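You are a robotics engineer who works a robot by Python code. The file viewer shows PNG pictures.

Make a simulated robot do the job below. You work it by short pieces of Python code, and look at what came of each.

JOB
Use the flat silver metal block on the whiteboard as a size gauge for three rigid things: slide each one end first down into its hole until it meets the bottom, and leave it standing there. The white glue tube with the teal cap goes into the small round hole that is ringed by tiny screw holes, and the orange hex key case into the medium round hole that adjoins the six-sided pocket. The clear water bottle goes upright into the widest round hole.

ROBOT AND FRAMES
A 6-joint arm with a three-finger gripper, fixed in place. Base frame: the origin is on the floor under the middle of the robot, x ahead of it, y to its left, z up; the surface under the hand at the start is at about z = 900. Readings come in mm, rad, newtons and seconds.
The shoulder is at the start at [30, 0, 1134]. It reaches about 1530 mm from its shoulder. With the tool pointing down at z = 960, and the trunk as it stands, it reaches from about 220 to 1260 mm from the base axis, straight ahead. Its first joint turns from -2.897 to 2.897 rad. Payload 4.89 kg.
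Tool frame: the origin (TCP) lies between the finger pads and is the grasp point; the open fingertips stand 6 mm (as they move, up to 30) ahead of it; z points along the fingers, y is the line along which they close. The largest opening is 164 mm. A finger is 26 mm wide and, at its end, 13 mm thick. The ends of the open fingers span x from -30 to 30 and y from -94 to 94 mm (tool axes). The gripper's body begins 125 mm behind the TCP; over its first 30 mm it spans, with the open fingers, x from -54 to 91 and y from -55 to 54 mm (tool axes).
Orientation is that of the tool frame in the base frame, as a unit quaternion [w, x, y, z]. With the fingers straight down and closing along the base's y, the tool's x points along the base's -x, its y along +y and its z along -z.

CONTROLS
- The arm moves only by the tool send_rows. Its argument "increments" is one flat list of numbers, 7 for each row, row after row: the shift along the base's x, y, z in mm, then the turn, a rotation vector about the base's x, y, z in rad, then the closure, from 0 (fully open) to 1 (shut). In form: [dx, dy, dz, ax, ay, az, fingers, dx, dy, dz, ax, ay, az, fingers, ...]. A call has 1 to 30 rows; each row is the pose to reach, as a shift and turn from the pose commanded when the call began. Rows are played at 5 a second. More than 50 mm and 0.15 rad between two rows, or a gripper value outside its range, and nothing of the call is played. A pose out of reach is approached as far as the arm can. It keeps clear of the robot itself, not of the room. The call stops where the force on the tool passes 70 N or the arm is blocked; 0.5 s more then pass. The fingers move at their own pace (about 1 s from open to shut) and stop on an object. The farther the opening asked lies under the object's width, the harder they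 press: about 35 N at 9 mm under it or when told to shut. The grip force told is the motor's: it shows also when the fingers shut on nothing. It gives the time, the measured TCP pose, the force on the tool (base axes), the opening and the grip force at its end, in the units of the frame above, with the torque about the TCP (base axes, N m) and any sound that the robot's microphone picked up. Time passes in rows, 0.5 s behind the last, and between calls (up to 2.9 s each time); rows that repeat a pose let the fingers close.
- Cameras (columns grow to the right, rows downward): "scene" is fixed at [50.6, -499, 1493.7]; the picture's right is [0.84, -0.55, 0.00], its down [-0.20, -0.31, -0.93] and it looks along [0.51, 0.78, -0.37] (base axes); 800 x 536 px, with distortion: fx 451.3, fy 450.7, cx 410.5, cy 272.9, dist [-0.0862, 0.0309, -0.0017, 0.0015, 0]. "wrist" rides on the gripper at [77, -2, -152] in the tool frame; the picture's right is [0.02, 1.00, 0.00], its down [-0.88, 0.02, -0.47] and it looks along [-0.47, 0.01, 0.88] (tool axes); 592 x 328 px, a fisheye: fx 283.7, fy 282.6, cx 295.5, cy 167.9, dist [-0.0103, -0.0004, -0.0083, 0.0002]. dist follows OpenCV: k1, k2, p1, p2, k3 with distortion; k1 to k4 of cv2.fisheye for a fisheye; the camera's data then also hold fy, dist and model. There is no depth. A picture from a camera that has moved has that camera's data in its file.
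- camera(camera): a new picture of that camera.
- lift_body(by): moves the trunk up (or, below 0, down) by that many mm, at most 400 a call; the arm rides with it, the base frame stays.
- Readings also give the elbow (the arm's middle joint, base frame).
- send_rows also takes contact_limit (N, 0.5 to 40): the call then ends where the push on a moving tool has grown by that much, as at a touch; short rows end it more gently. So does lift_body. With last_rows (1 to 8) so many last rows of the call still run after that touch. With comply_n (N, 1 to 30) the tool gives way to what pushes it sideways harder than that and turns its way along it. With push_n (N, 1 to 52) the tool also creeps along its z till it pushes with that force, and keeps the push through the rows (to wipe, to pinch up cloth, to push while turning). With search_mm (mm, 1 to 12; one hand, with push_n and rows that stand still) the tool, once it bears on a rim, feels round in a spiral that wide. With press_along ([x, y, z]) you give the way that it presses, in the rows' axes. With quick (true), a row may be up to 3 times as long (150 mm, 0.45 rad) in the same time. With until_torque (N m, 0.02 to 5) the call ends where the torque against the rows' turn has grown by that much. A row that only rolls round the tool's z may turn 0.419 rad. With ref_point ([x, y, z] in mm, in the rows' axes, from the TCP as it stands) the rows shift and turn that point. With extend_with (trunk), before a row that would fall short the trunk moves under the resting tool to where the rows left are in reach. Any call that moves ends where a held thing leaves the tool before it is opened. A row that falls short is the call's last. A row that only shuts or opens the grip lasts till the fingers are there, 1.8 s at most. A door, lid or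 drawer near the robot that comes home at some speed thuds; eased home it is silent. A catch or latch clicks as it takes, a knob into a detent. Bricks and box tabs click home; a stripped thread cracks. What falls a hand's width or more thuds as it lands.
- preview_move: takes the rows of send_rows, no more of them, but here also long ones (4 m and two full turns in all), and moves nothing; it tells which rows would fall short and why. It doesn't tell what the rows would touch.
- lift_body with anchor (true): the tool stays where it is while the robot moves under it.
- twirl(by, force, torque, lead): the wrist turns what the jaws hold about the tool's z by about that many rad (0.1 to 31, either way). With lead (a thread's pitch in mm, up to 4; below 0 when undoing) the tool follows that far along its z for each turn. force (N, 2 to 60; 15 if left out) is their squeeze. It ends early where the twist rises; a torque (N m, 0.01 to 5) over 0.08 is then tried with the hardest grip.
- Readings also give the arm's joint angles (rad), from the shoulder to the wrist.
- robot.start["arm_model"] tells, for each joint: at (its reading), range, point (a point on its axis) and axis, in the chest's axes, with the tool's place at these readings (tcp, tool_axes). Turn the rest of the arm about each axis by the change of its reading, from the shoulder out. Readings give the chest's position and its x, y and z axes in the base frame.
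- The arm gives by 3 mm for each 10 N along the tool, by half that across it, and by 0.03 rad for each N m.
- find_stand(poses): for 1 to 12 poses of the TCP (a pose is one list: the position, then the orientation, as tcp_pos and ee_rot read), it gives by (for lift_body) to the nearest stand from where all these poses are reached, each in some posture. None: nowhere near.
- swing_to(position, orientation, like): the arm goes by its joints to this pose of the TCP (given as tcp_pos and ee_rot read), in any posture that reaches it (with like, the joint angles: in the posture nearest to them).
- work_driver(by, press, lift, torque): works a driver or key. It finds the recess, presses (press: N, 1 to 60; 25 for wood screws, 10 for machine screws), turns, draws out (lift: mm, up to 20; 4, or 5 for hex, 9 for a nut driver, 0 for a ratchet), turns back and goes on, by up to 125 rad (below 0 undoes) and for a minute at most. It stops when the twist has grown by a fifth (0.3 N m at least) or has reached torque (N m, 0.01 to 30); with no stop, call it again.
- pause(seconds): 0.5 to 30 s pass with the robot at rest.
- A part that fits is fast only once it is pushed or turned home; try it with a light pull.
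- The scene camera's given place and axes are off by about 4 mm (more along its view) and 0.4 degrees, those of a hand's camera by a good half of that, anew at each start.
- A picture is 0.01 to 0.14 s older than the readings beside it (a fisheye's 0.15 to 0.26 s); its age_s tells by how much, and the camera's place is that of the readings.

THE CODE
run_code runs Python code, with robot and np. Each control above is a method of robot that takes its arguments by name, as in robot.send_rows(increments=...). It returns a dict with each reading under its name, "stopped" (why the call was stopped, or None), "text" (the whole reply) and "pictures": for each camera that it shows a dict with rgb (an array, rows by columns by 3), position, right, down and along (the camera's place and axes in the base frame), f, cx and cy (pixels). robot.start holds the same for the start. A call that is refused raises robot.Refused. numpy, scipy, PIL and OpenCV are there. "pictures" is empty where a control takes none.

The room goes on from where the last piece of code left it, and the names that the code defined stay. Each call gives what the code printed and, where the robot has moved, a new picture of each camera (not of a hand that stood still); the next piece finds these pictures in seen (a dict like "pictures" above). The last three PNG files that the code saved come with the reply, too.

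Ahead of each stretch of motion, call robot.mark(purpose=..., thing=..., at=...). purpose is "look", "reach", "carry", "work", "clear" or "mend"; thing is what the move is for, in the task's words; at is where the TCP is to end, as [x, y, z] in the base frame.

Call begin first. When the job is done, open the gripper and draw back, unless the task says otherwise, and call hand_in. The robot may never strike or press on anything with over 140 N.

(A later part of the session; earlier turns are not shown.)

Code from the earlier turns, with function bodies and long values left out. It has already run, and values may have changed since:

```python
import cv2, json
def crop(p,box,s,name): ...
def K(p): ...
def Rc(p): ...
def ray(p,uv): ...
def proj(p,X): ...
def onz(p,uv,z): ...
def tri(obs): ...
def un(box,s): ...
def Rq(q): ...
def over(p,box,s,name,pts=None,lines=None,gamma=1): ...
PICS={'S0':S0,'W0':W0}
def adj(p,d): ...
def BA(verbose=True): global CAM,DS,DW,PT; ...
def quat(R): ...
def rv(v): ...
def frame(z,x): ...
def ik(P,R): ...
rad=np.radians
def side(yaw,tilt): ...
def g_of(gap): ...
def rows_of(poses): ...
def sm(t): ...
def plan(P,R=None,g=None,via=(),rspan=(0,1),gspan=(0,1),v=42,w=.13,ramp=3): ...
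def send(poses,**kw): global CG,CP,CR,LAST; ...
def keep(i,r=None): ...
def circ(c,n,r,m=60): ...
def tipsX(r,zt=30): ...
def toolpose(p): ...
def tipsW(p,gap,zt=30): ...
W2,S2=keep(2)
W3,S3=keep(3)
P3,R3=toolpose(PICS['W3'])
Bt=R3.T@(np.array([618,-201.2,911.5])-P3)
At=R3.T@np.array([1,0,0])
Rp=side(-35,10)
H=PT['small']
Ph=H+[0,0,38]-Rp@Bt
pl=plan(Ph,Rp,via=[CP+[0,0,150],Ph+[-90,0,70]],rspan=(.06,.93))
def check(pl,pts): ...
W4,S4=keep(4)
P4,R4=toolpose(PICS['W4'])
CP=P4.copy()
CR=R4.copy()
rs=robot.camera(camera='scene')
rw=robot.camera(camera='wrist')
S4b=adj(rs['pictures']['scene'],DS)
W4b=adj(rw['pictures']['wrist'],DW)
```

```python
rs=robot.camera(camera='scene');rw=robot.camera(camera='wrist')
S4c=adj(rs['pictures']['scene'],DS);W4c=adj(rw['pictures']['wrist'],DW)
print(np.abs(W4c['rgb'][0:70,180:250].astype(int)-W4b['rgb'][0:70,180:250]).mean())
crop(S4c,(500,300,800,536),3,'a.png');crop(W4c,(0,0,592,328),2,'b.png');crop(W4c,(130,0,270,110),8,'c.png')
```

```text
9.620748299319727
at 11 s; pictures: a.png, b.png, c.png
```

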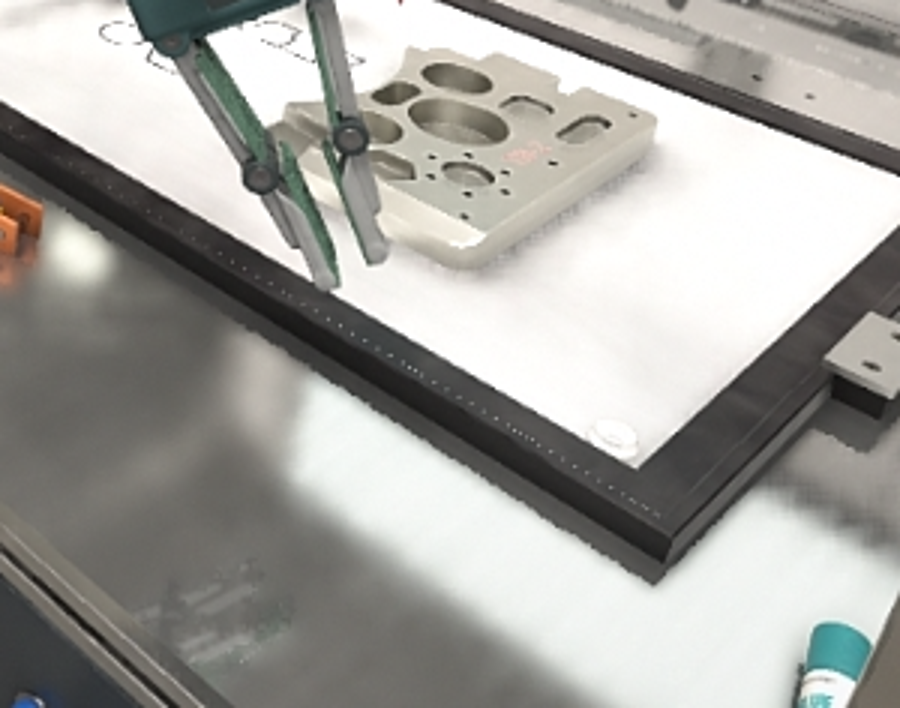

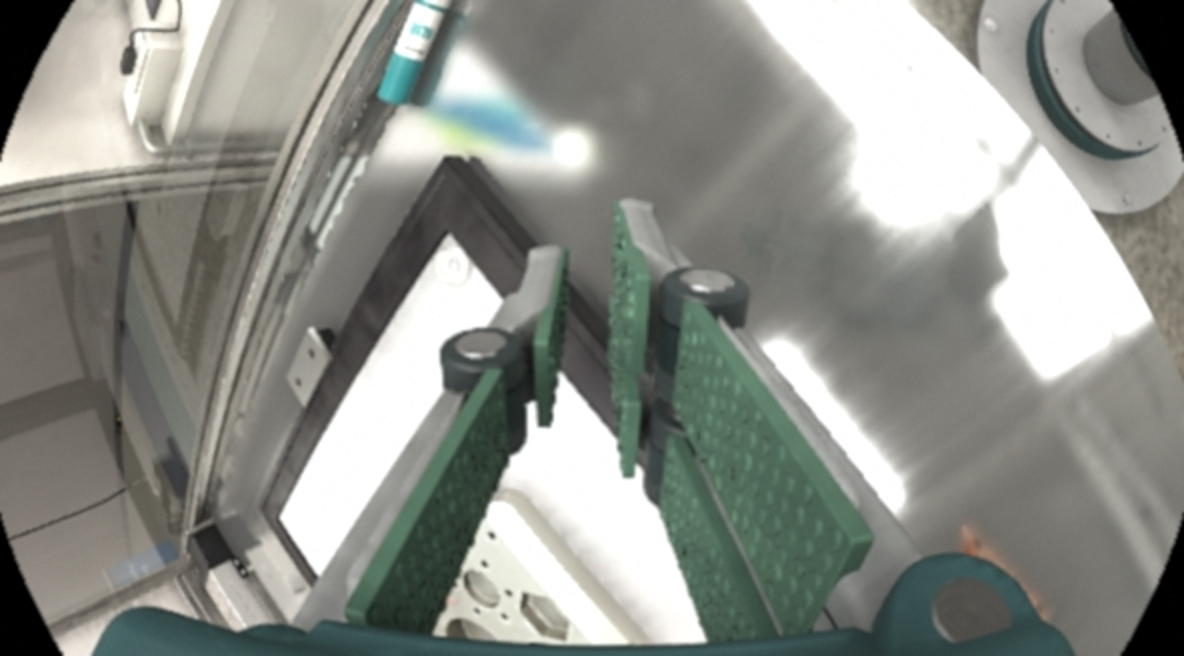

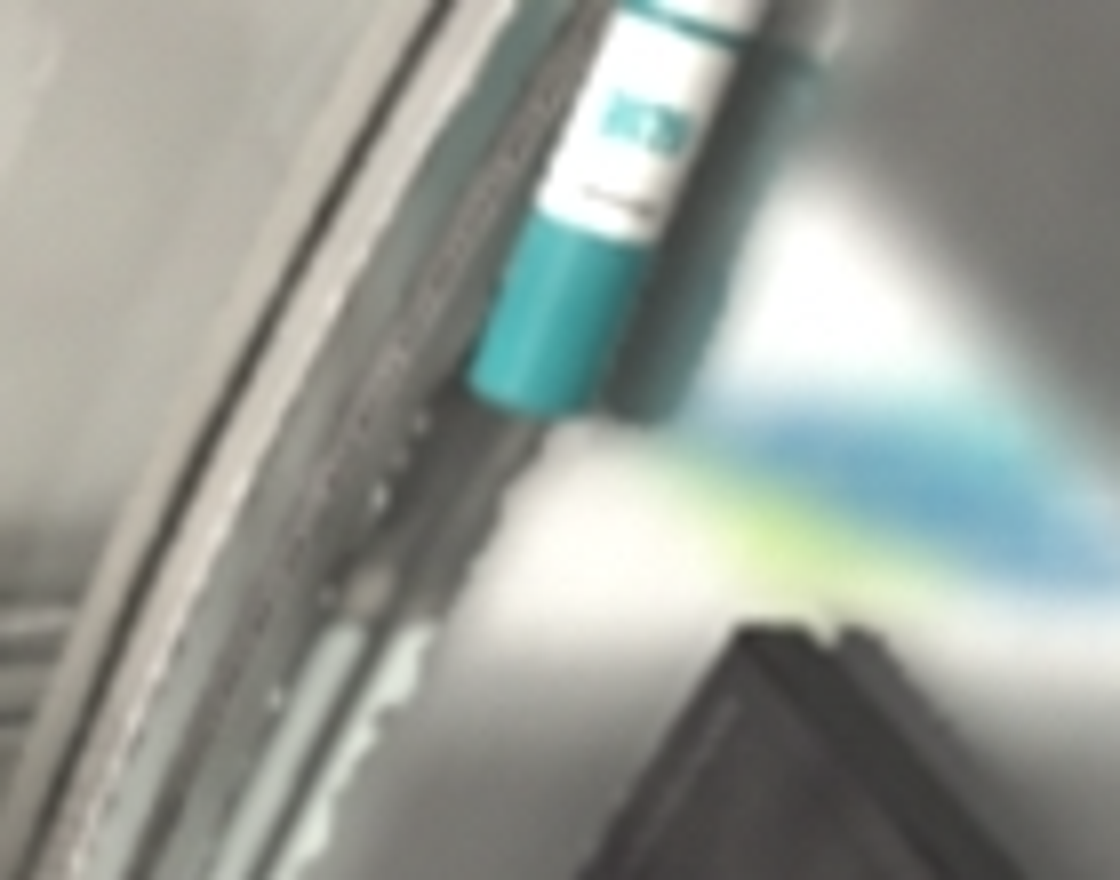

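```python
rs=robot.camera(camera='scene');rw=robot.camera(camera='wrist')
S4d=adj(rs['pictures']['scene'],DS);W4d=adj(rw['pictures']['wrist'],DW)
print(np.abs(W4d['rgb'][0:70,180:250].astype(int)-W4c['rgb'][0:70,180:250]).mean())
def persp(p,target,up,f,size,name,lines=None,pts=None):
    z=np.array(target,float)-p['position'];z/=np.linalg.norm(z);x=np.cross(z,up);x/=np.linalg.norm(x);y=np.cross(z,x)
    q=dict(position=p['position'],right=x,down=y,along=z,f=f,fy=f,cx=size[0]/2,cy=size[1]/2,dist=np.zeros(5),model='radial')
    uu,vv=np.meshgrid(np.arange(size[0]),np.arange(size[1]));D=z+((uu-q['cx'])/f)[...,None]*x+((vv-q['cy'])/f)[...,None]*y
    m=proj(p,p['position']+D.reshape(-1,3)*100+1e-6).reshape(size[1],size[0],2).astype(np.float32)
    q['rgb']=cv2.remap(p['rgb'],m[...,0],m[...,1],cv2.INTER_CUBIC)
    over(q,(0,0,*size),1,name,pts,lines);return q
V0=persp(CAM['W0'],[700,-450,980],[0,0,1],750,(1200,900),'a.png')
V1=persp(CAM['W1'],[650,-450,930],[0,0,1],800,(1200,900),'b.png')
V4=persp(W4d,[850,-450,950],[0,0,1],1100,(1200,900),'c.png')
w8=un((130,0),8)
print(onz(W4c,[w8(530,398),w8(594,238),w8(682,30)],912))
```

```text
10.23891156462585
[[ 756.8  -421.68  912.  ]
 [ 724.58 -429.36  912.  ]
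 [ 683.44 -439.78  912.  ]]
at 11 s; pictures: a.png, b.png, c.png
```

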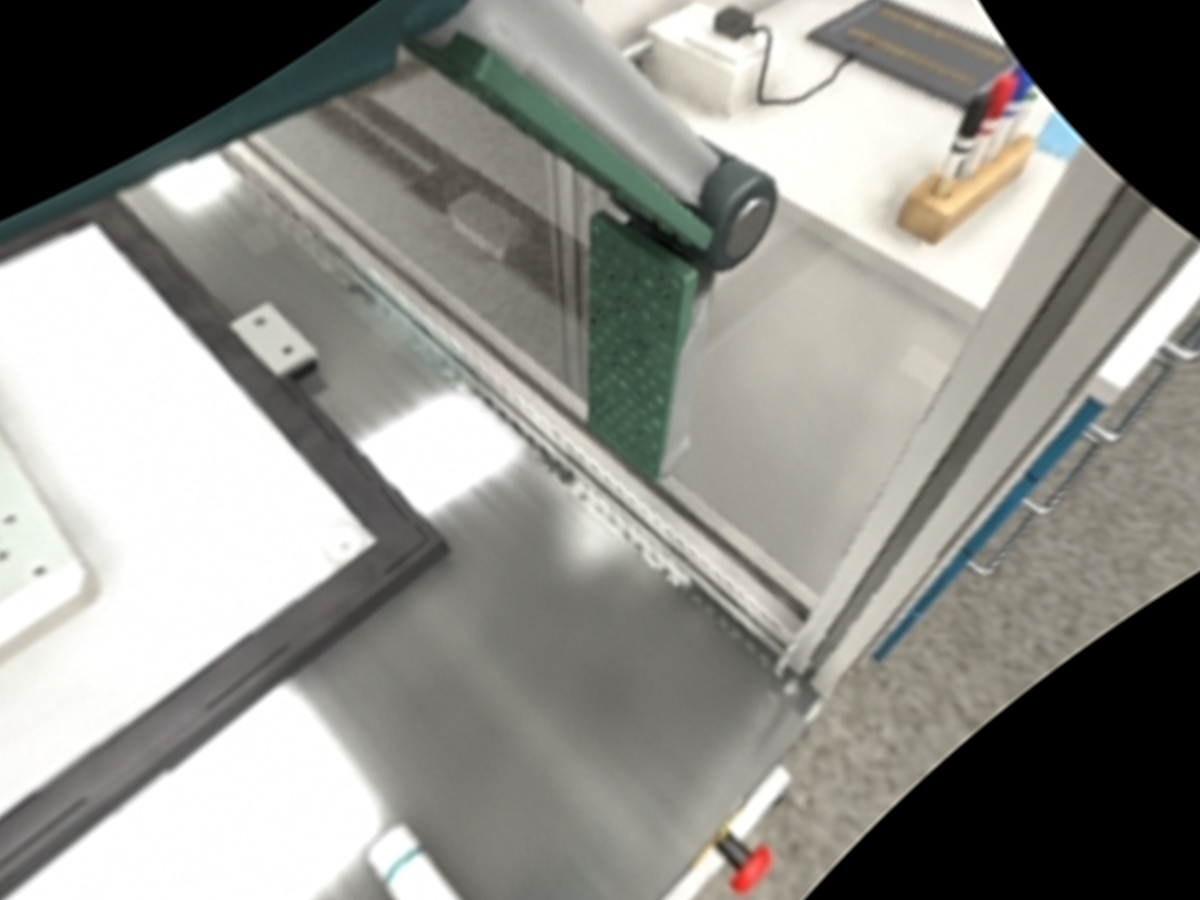

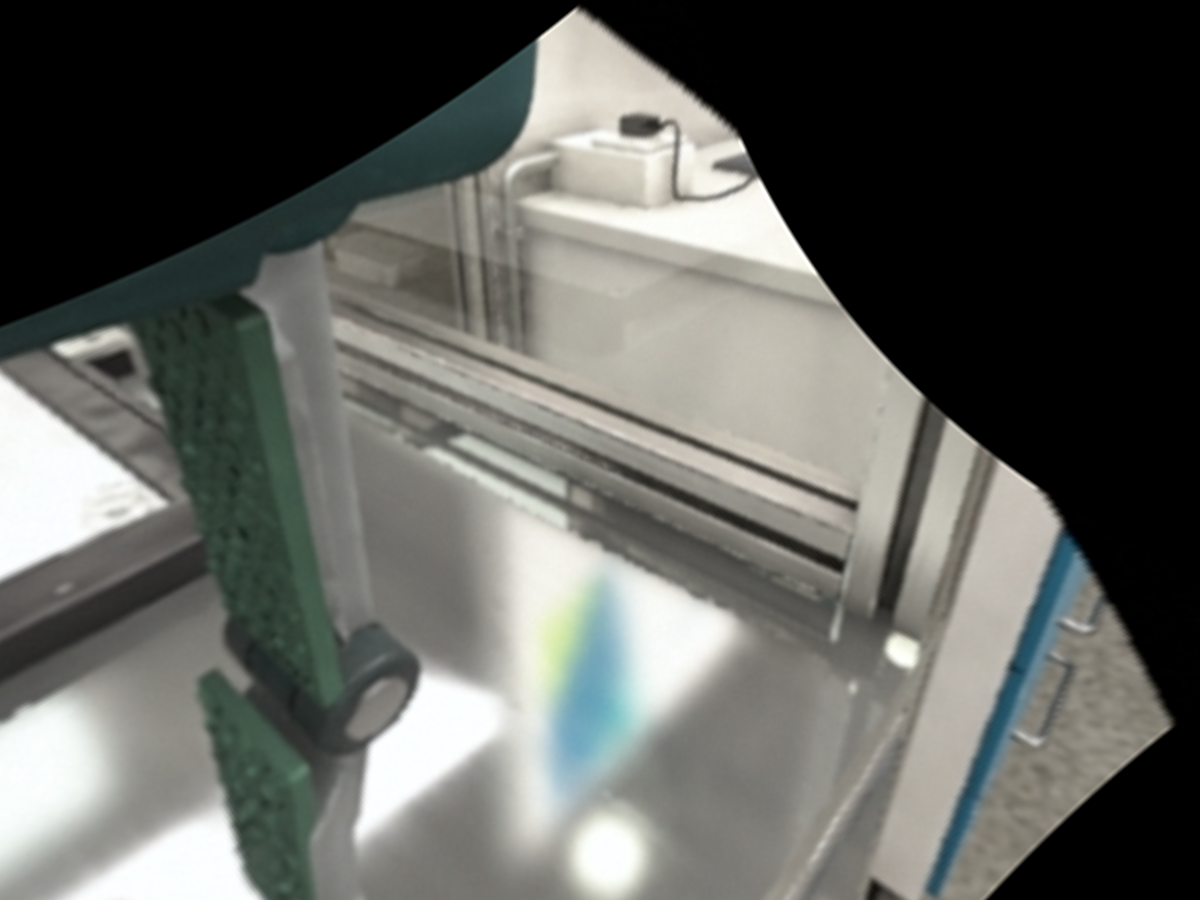

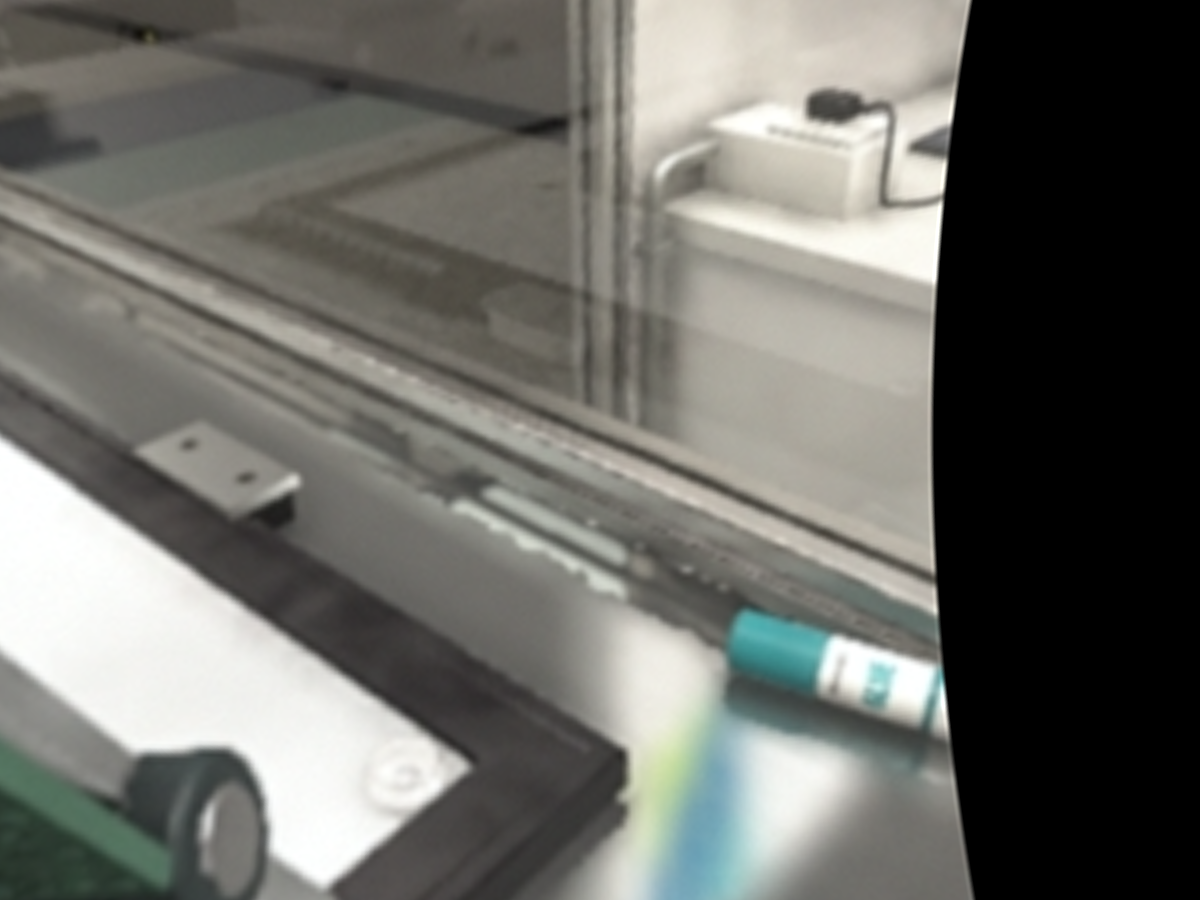

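```python
def tealc(p,box):
    im=p['rgb'].astype(int);m=((im[...,1]-im[...,0])>55)&(np.abs(im[...,2]-im[...,1])<16);M=np.zeros_like(m);M[box[1]:box[3],box[0]:box[2]]=1
    n,lab,stt,cen=cv2.connectedComponentsWithStats((m&M).astype(np.uint8));i=1+np.argmax(stt[1:,4]);return cen[i]
for p in (W4,W4b,W4c,W4d): print(onz(p,tealc(p,(150,0,400,120)),912))
r=robot.pause(seconds=2)
for i in range(2):
    W4e=adj(robot.camera(camera='wrist')['pictures']['wrist'],DW);print(onz(W4e,tealc(W4e,(150,0,400,120)),912))
print('post inner-back foot',tri([(V0,(778,668)),(V1,(836,640))]),onz(V1,(836,640),899))
print('rail top at post',tri([(V0,(795,643)),(V1,(852,533))]))
def xline(obs):
    A=[];b=[]
    for p,uv in obs:
        d=ray(p,uv)[0];n=np.array([-d[2],d[1]]);n/=np.linalg.norm(n);A.append(n);b.append(n@p['position'][1:])
    s=np.linalg.lstsq(np.array(A),np.array(b),rcond=None)[0];return s,np.array(A)@s-b
print('rail top inner edge',xline([(V0,(700,562)),(V0,(600,476)),(V1,(700,470)),(V1,(500,388)),(V4,(760,530)),(V4,(400,378))]))
print('top groove',xline([(V0,(740,562)),(V1,(750,462)),(V4,(850,543))]))
Ls=[np.array([[x,y,z] for x in np.linspace(540,1000,30)]) for y,z in [(-458,899),(-458,929),(-473,929)]]
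over(V1,(400,250,1000,750),2,'a.png',None,Ls);over(V0,(400,250,1000,750),2,'b.png',None,Ls)
```

```text
[[ 707.09 -288.33  912.  ]]
[[ 742.34 -428.72  912.  ]]
[[ 742.43 -428.51  912.  ]]
[[ 742.34 -428.77  912.  ]]
[[ 742.26 -428.19  912.  ]]
[[ 742.12 -428.04  912.  ]]
post inner-back foot (array([ 528.22, -461.27,  875.21]), [[2.0, 0.8], [-3.5, -0.6]]) [[ 519.24 -437.35  899.  ]]
rail top at post (array([ 527.34, -455.74,  937.03]), [[-0.2, -0.1], [0.4, 0.0]])
rail top inner edge (array([-454.13,  939.  ]), array([ 0.11, -0.19, -0.46, -0.55,  2.05, -0.98]))
top groove (array([-474.29,  937.95]), array([-0.  , -0.01,  0.01]))
at 13 s; pictures: scene, wrist, a.png, b.png
```

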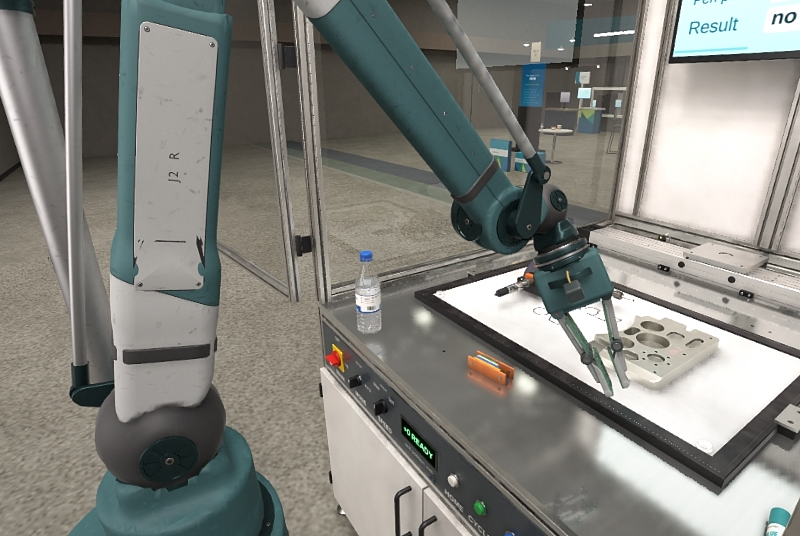

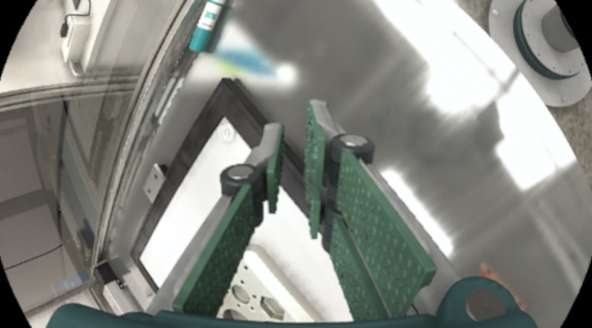

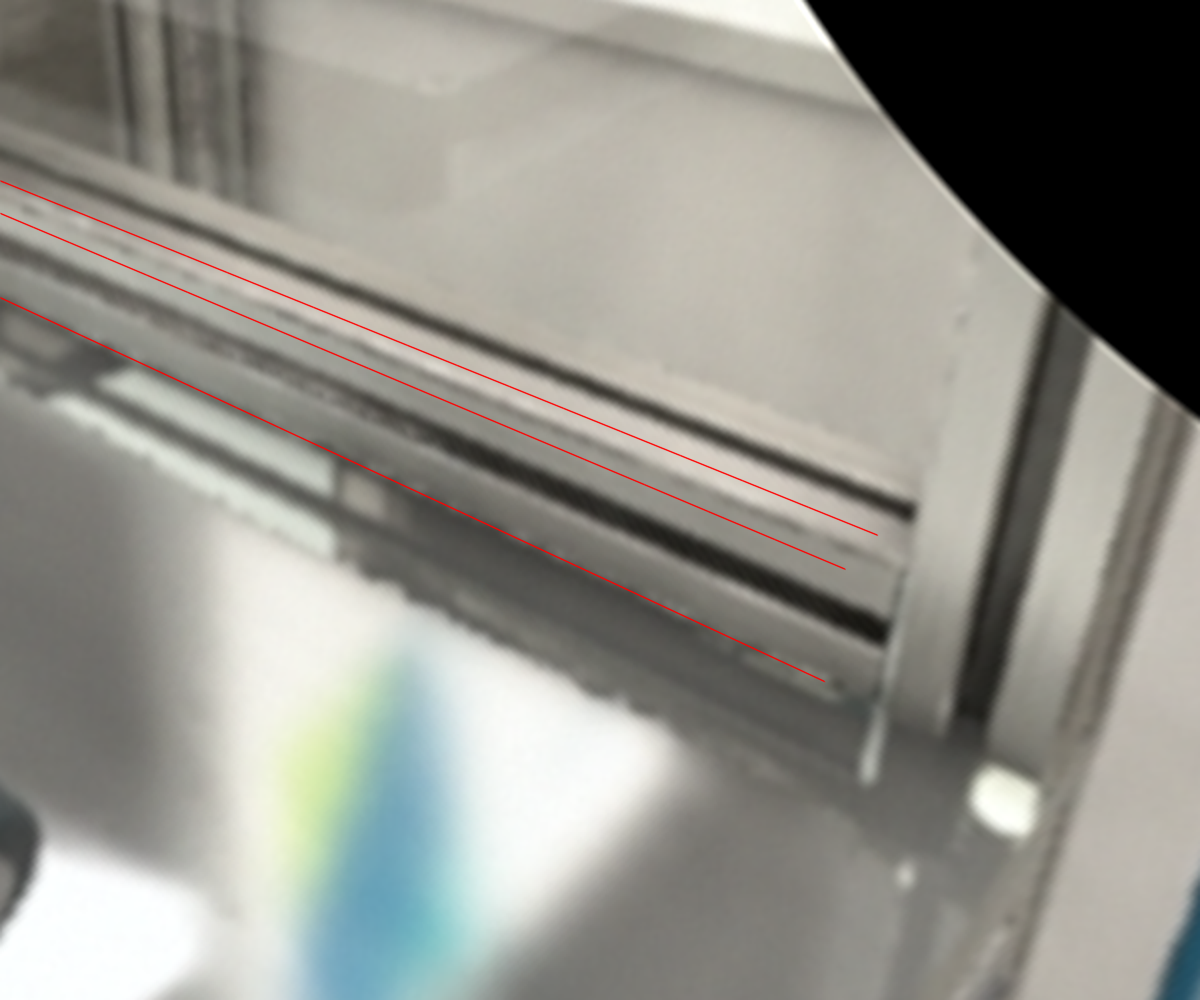

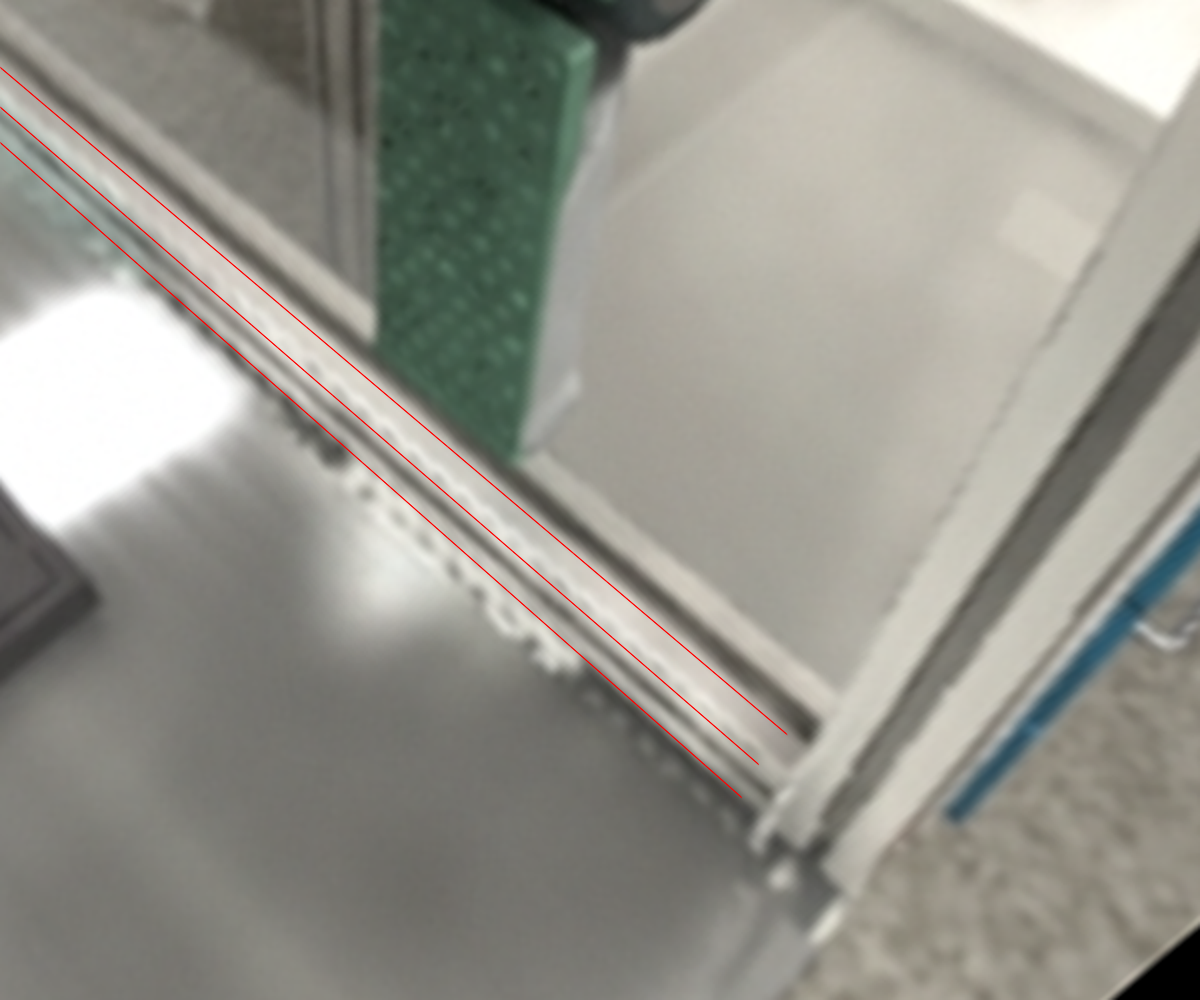

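```python
def pads(p,gap,zt):
    P,R=toolpose(p);g=gap/2;out=[]
    for x0,x1,s in [(4,30,1),(-30,-4,1),(-13,13,-1)]:
        out.append(P+np.array([[x0,s*g,zt],[x1,s*g,zt],[x1,s*g,zt-66],[x0,s*g,zt-66],[x0,s*g,zt]])@R.T)
    out+= [circ(P+R@np.array([31,g+17.2,zt-72]),R[:,0],6),circ(P+R@np.array([14,-g-17.2,zt-72]),R[:,0],6)]
    return out
over(W3,(200,80,400,250),6,'a.png',None,pads(PICS['W3'],25.4,29.5),gamma=.7)
over(W4,(200,80,400,250),6,'b.png',None,pads(PICS['W4'],15,28.8),gamma=.7)
over(W2,(170,80,420,250),5,'c.png',None,pads(PICS['W2'],54.8,29.8),gamma=.7)
```

```text
at 13 s; pictures: a.png, b.png, c.png
```

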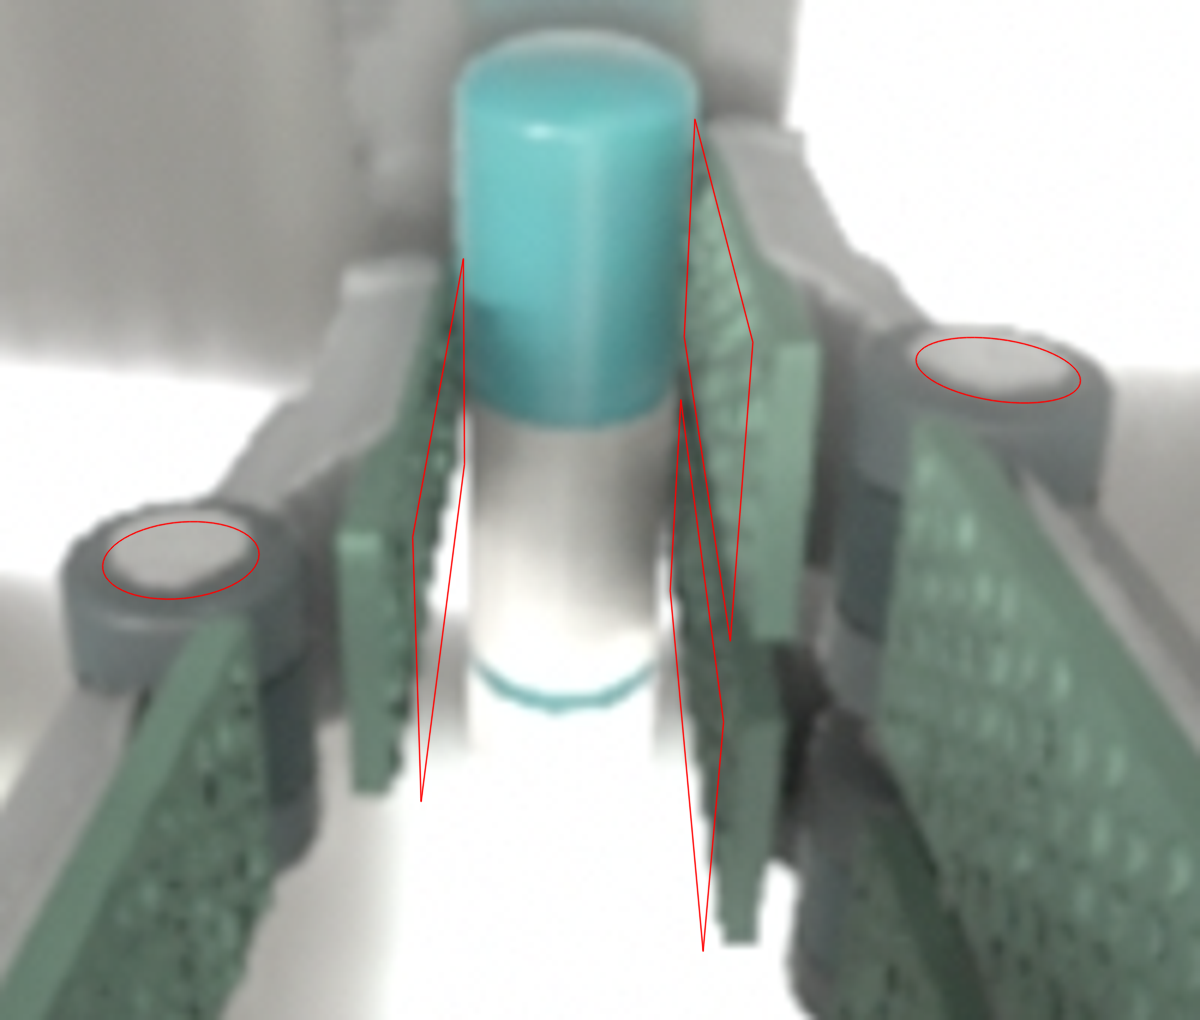

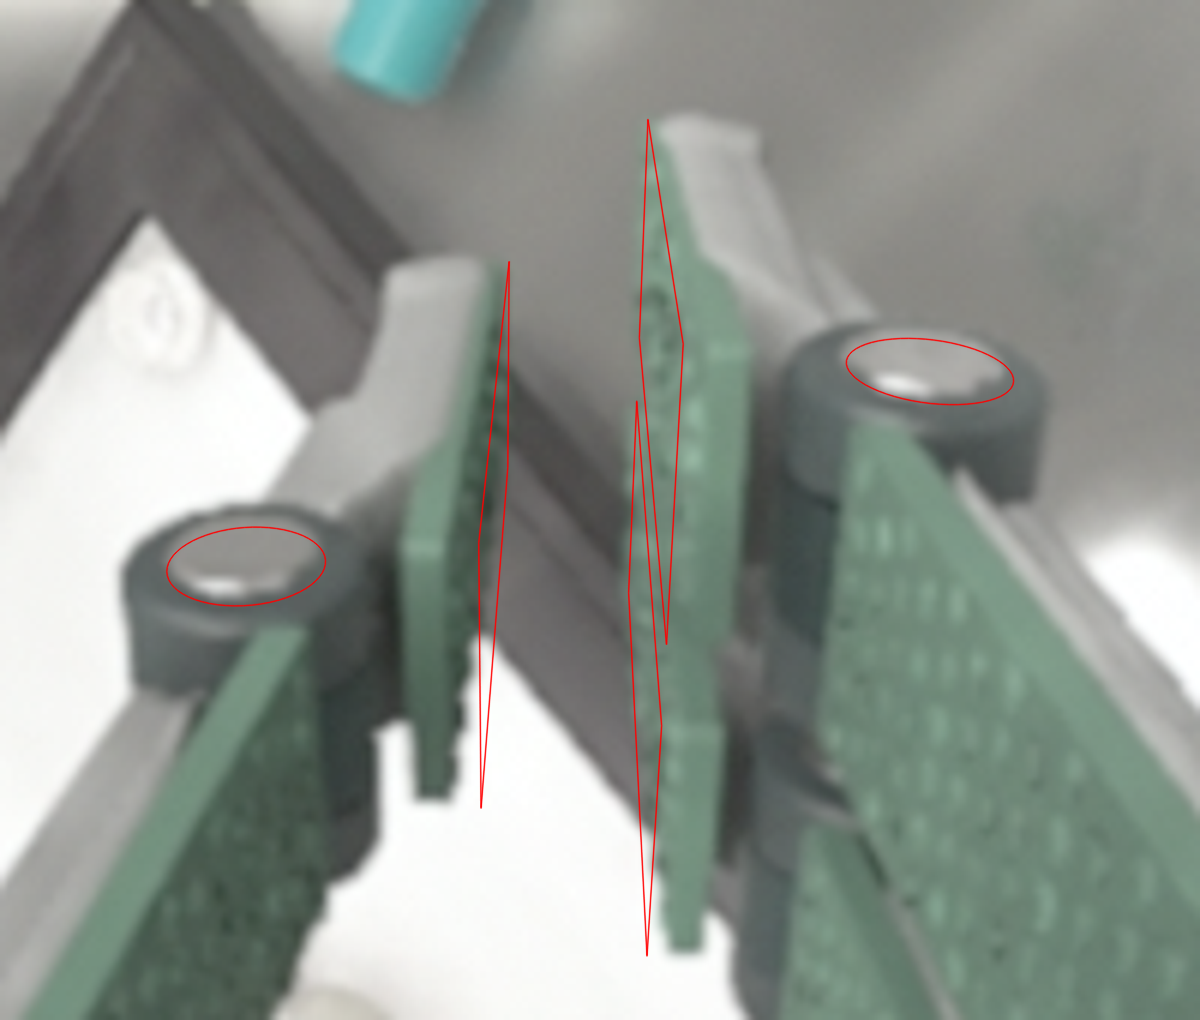

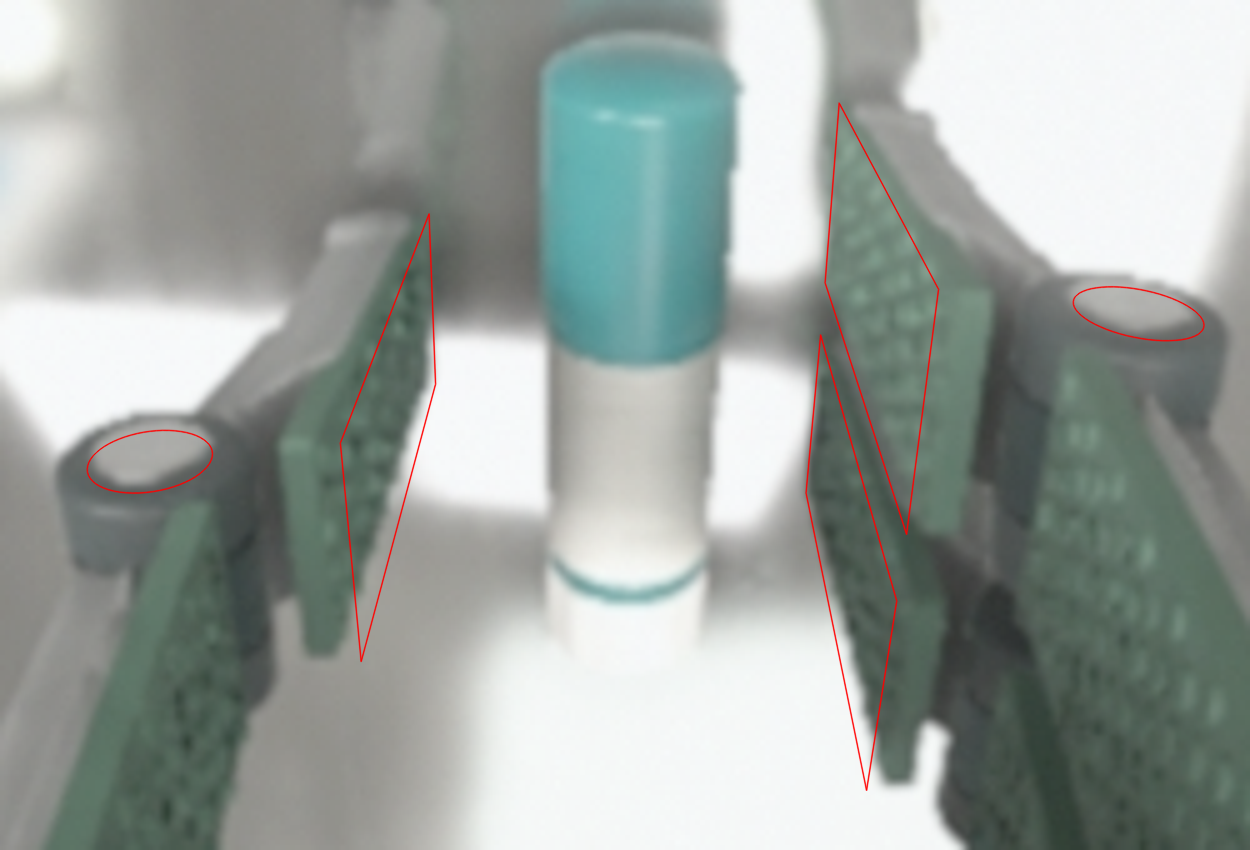

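```python
def ztip(gap): return -56+np.sqrt(86**2-(gap/2-22.1)**2)
def handpts(P,R,gap):
    g=gap/2;zt=ztip(gap);T=[]
    for s,hw in((1,30),(-1,13)):
        for x in(-hw,hw): T+=[[x,s*g,zt],[x,s*(g+13),zt],[x,s*(g+19),zt-25],[x,s*(g+22),zt-42],[x,s*(g+29),zt-72]]
    B=[[x,y,z] for x in(-54,54) for y in(-58,58) for z in(-125,-205)]+[[95,y,z] for y in(-16,16) for z in(-145,-185)]
    return P+np.array(T)@R.T,P+np.array(B)@R.T
ut=np.array([756.8-683.44,-421.68+439.78,0]);ut/=np.linalg.norm(ut);nt=np.array([-ut[1],ut[0],0]);Z=np.array([0,0,1.])
ct=np.array([724.58,-429.36,911.5])-ut*12
ph=rad(14);Re=frame(-nt*np.sin(ph)-Z*np.cos(ph),nt)
tip=ct+nt*9;tip[2]=899+1.5+30*np.sin(ph);Pe=tip-Re[:,2]*ztip(93);print(Pe,Re)
F,B=handpts(Pe,Re,105);print(F.min(0),F.max(0),B.min(0))
CG=g_of(14)
pl=plan(Pe-55*Re[:,2],Re,g_of(107),via=[Pe-125*Re[:,2]+[0,20,0]],rspan=(0,.85),gspan=(.1,.9))
for P,R,g in pl:
    F,B=handpts(P,R,163.5*(1-g));print(P,ik(P,R),F.min(0)[1:],B.min(0)[1:])
print(robot.preview_move(increments=rows_of(pl))['text'])
```

```text
[ 709.24 -417.28  933.44] [[-0.23  0.97  0.06]
 [ 0.94  0.24 -0.23]
 [-0.24  0.   -0.97]]
[ 624.34 -450.96  902.46] [ 792.58 -358.33  986.83] [ 628.5  -452.68 1041.66]
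[ 669.96 -169.83 1057.09] [ 0.04  0.22  2.39 -0.52  1.41 -0.65] [-204.65 1017.21] [-176.13 1125.85]
[ 671.67 -180.43 1056.86] [ 0.06  0.22  2.39 -0.52  1.41 -0.6 ] [-215.33 1017.55] [-186.76 1127.13]
[ 673.79 -193.58 1056.43] [ 0.08  0.23  2.38 -0.51  1.42 -0.53] [-229.17 1017.44] [-199.56 1129.19]
[ 676.19 -208.49 1055.74] [ 0.11  0.24  2.38 -0.49  1.43 -0.43] [-246.6  1016.01] [-213.27 1132.2 ]
[ 678.31 -221.74 1054.92] [ 0.13  0.25  2.37 -0.48  1.43 -0.33] [-261.82 1014.91] [-224.5  1135.46]
[ 680.28 -234.   1053.98] [ 0.16  0.26  2.36 -0.46  1.44 -0.23] [-275.51 1013.3 ] [-233.96 1137.54]
[ 682.13 -245.64 1052.9 ] [ 0.18  0.27  2.35 -0.44  1.45 -0.13] [-288.24 1010.  ] [-243.05 1136.34]
[ 683.92 -256.88 1051.67] [ 0.2   0.28  2.34 -0.42  1.45 -0.03] [-302.75 1007.03] [-262.73 1135.49]
[ 685.66 -267.88 1050.26] [ 0.22  0.29  2.34 -0.4   1.45  0.07] [-316.34 1004.41] [-281.43 1134.95]
[ 687.39 -278.79 1048.64] [ 0.25  0.3   2.33 -0.38  1.46  0.17] [-329.05 1002.12] [-299.16 1134.69]
[ 689.11 -289.72 1046.78] [ 0.27  0.31  2.33 -0.36  1.46  0.27] [-340.95 1000.14] [-315.93 1134.62]
[ 690.85 -300.81 1044.6 ] [ 0.29  0.32  2.32 -0.33  1.46  0.37] [-352.09  998.43] [-331.78 1134.68]
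[ 692.62 -312.21 1042.02] [ 0.32  0.33  2.32 -0.31  1.45  0.47] [-362.58  996.91] [-346.78 1134.72]
[ 694.46 -324.09 1038.89] [ 0.34  0.34  2.32 -0.28  1.45  0.57] [-372.56  995.45] [-361.07 1134.55]
[ 696.41 -336.76 1034.94] [ 0.37  0.35  2.32 -0.26  1.44  0.67] [-382.3   993.82] [-374.89 1133.88]
[ 698.52 -350.69 1029.7 ] [ 0.39  0.36  2.32 -0.23  1.43  0.76] [-392.27  991.58] [-388.71 1132.16]
[ 700.95 -367.01 1021.87] [ 0.42  0.38  2.32 -0.21  1.42  0.86] [-403.54  987.62] [-403.65 1128.05]
[ 703.52 -384.83 1009.94] [ 0.45  0.41  2.34 -0.19  1.42  0.9 ] [-418.52  978.98] [-420.23 1118.16]
[ 705.4  -398.9   995.38] [ 0.46  0.43  2.36 -0.19  1.41  0.88] [-432.73  964.77] [-434.3 1103.6]
[ 706.05 -404.36  986.8 ] [ 0.47  0.45  2.37 -0.19  1.41  0.87] [-438.19  956.2 ] [-439.77 1095.03]
every row is in reach
at 13 s; pictures: scene, wrist
```

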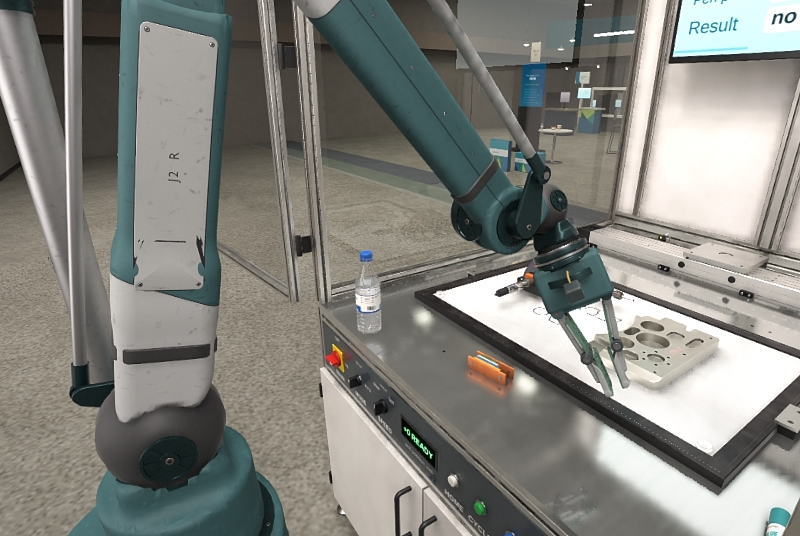

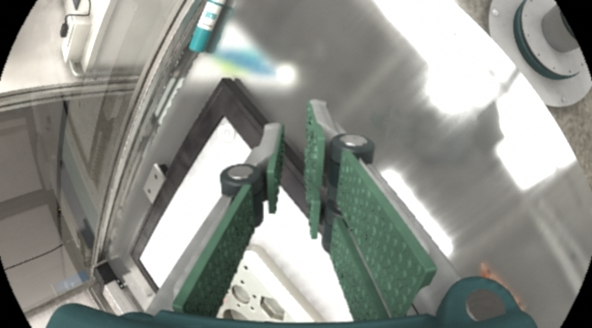

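```python
robot.mark(purpose='mend',thing='white glue tube with the teal cap',at=Pe.tolist())
r=send(pl)
```

```text
20 rows
time: 17.5
tcp_pos: [705.5, -405.4, 985.7]
ee_rot: [0.098, 0.612, 0.781, -0.074]
wrist_force: [-0.1, 0.0, -0.2]
ft_torque: [-0.01, -0.02, -0.02]
finger_gap: 108.6
finger_force: 0.1
joint angles: [0.471, 0.45, 0.0, 2.374, -0.187, 1.408, 0.873]
elbow: [259.3, -116.0, 1668.5]
joints allow a turn about the tool's z of: [2.094, -3.84]
trunk travel left (down, up): [-181.0, 209.0]
chest position: [0.3, 0.7, 1133.4]
chest axes: [[1.0, 0.0, 0.0], [0.0, 1.0, 0.0], [0.0, 0.0, 1.0]]
err [-0.55 -1.04 -1.1 ] [-0.79 -4.69  0.1 ]
at 18 s; pictures: scene, wrist
```

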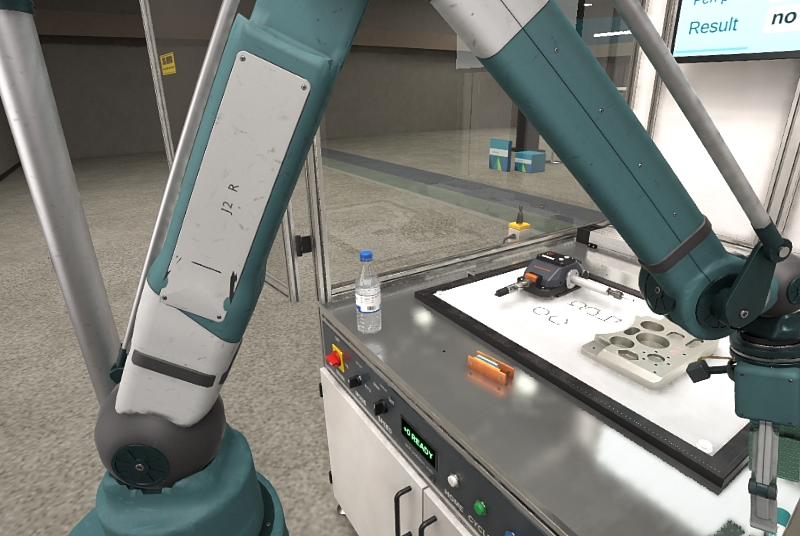

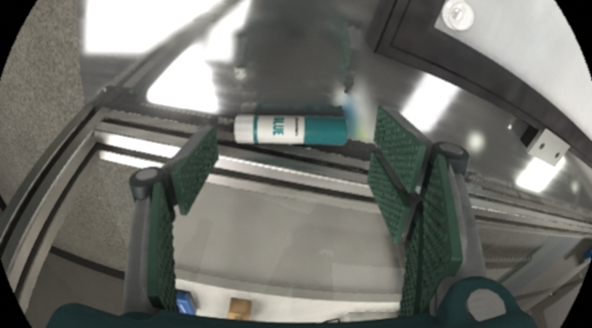

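```python
W5,S5=keep(5);P5,R5=toolpose(PICS['W5']);print(P5)
def foot(P,R,gap):
    g=gap/2;zt=ztip(gap);return [P+np.array([[x0,s*g,zt],[x1,s*g,zt],[x1,s*(g+13),zt],[x0,s*(g+13),zt],[x0,s*g,zt]])@R.T for x0,x1,s in [(4,30,1),(-30,-4,1),(-13,13,-1)]]
Ls=[np.array([[x,y,z] for x in np.linspace(527,900,30)]) for y,z in [(-454.5,899),(-454.5,939)]]
over(W5,(180,80,420,200),5,'a.png',None,Ls+[circ(ct+ut*s,ut,12.5) for s in(-46.5,12,46.5)]+foot(Pe,Re,108.6),gamma=.8)
crop(W5,(180,80,420,200),5,'b.png')
```

```text
cam in tool [  76.05    0.31 -151.92] [-1.28 -0.08  0.04]
[ 707.84 -405.49  985.73]
at 18 s; pictures: a.png, b.png
```

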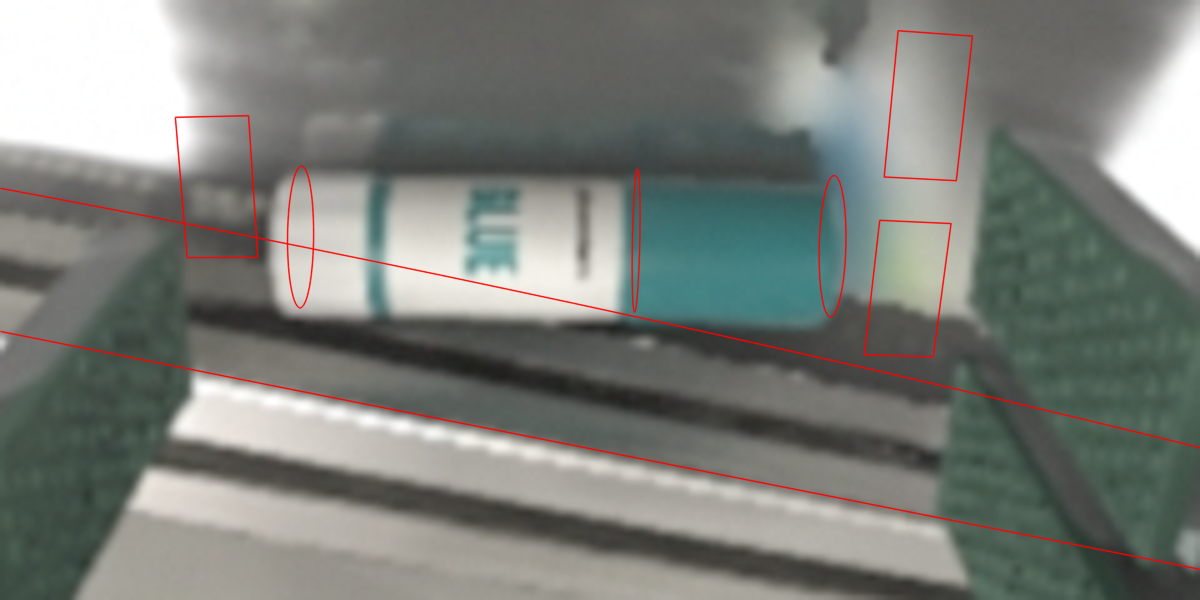

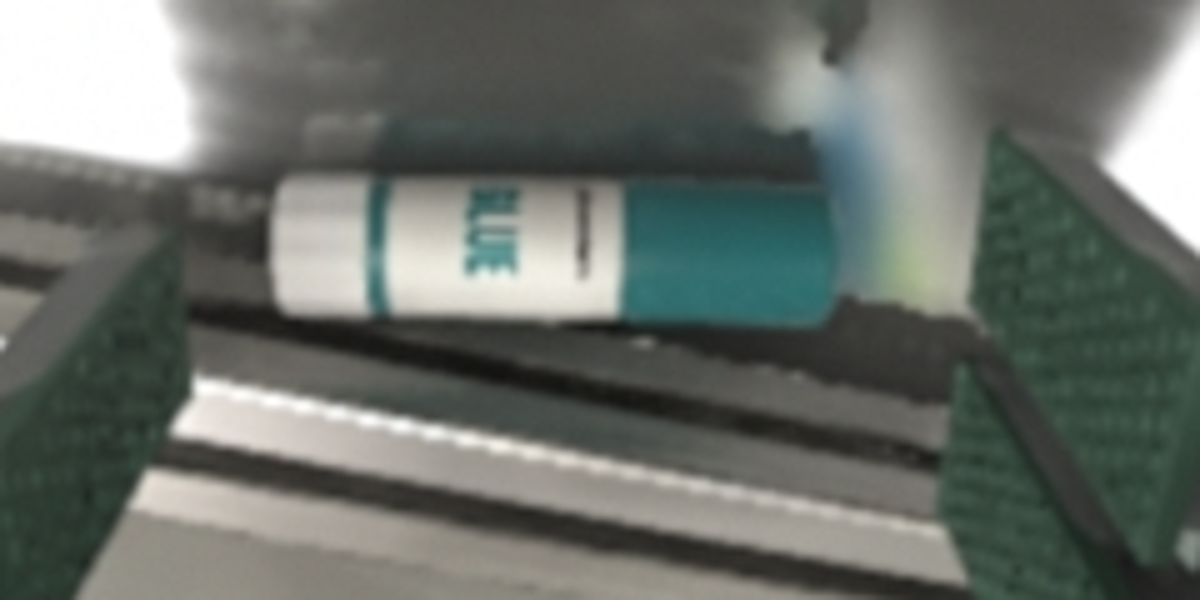

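```python
Pe2=Pe-2.5*ut-1.3*nt+np.array([-1,1,1.2])
r=send(plan(Pe2,v=14,ramp=1),contact_limit=4)
if not r['stopped']: r=send([(CP,CR,g_of(87))])
```

```text
5 rows
time: 20.2
tcp_pos: [704.4, -415.4, 935.1]
ee_rot: [0.098, 0.612, 0.781, -0.074]
wrist_force: [0.8, -0.1, -0.4]
ft_torque: [-0.01, -0.02, -0.02]
finger_gap: 108.6
finger_force: 0.1
joint angles: [0.485, 0.522, 0.0, 2.457, -0.183, 1.405, 0.859]
elbow: [294.7, -137.5, 1644.8]
joints allow a turn about the tool's z of: [2.094, -3.84]
trunk travel left (down, up): [-181.0, 209.0]
chest position: [0.2, 0.7, 1133.4]
chest axes: [[1.0, 0.0, 0.0001], [0.0, 1.0, 0.0], [-0.0001, 0.0, 1.0]]
err [-1.72  2.74  0.46] [-0.79 -4.69  0.1 ]
1 rows
time: 20.9
tcp_pos: [704.5, -415.4, 935.2]
ee_rot: [0.098, 0.612, 0.781, -0.074]
wrist_force: [0.5, -0.3, 0.8]
mean force: [0.33, 0.45, 0.24]
ft_torque: [-0.01, -0.06, -0.01]
finger_gap: 96.6
finger_force: 29.6
joint angles: [0.485, 0.522, 0.0, 2.457, -0.183, 1.405, 0.859]
elbow: [294.7, -137.5, 1644.8]
joints allow a turn about the tool's z of: [2.094, -3.84]
trunk travel left (down, up): [-181.0, 209.0]
chest position: [0.3, 0.7, 1133.4]
chest axes: [[1.0, 0.0, 0.0], [0.0, 1.0, 0.0], [0.0, 0.0, 1.0]]
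err [-1.62  2.74  0.56] [-0.79 -4.69  0.1 ]
at 21 s; pictures: scene, wrist
```

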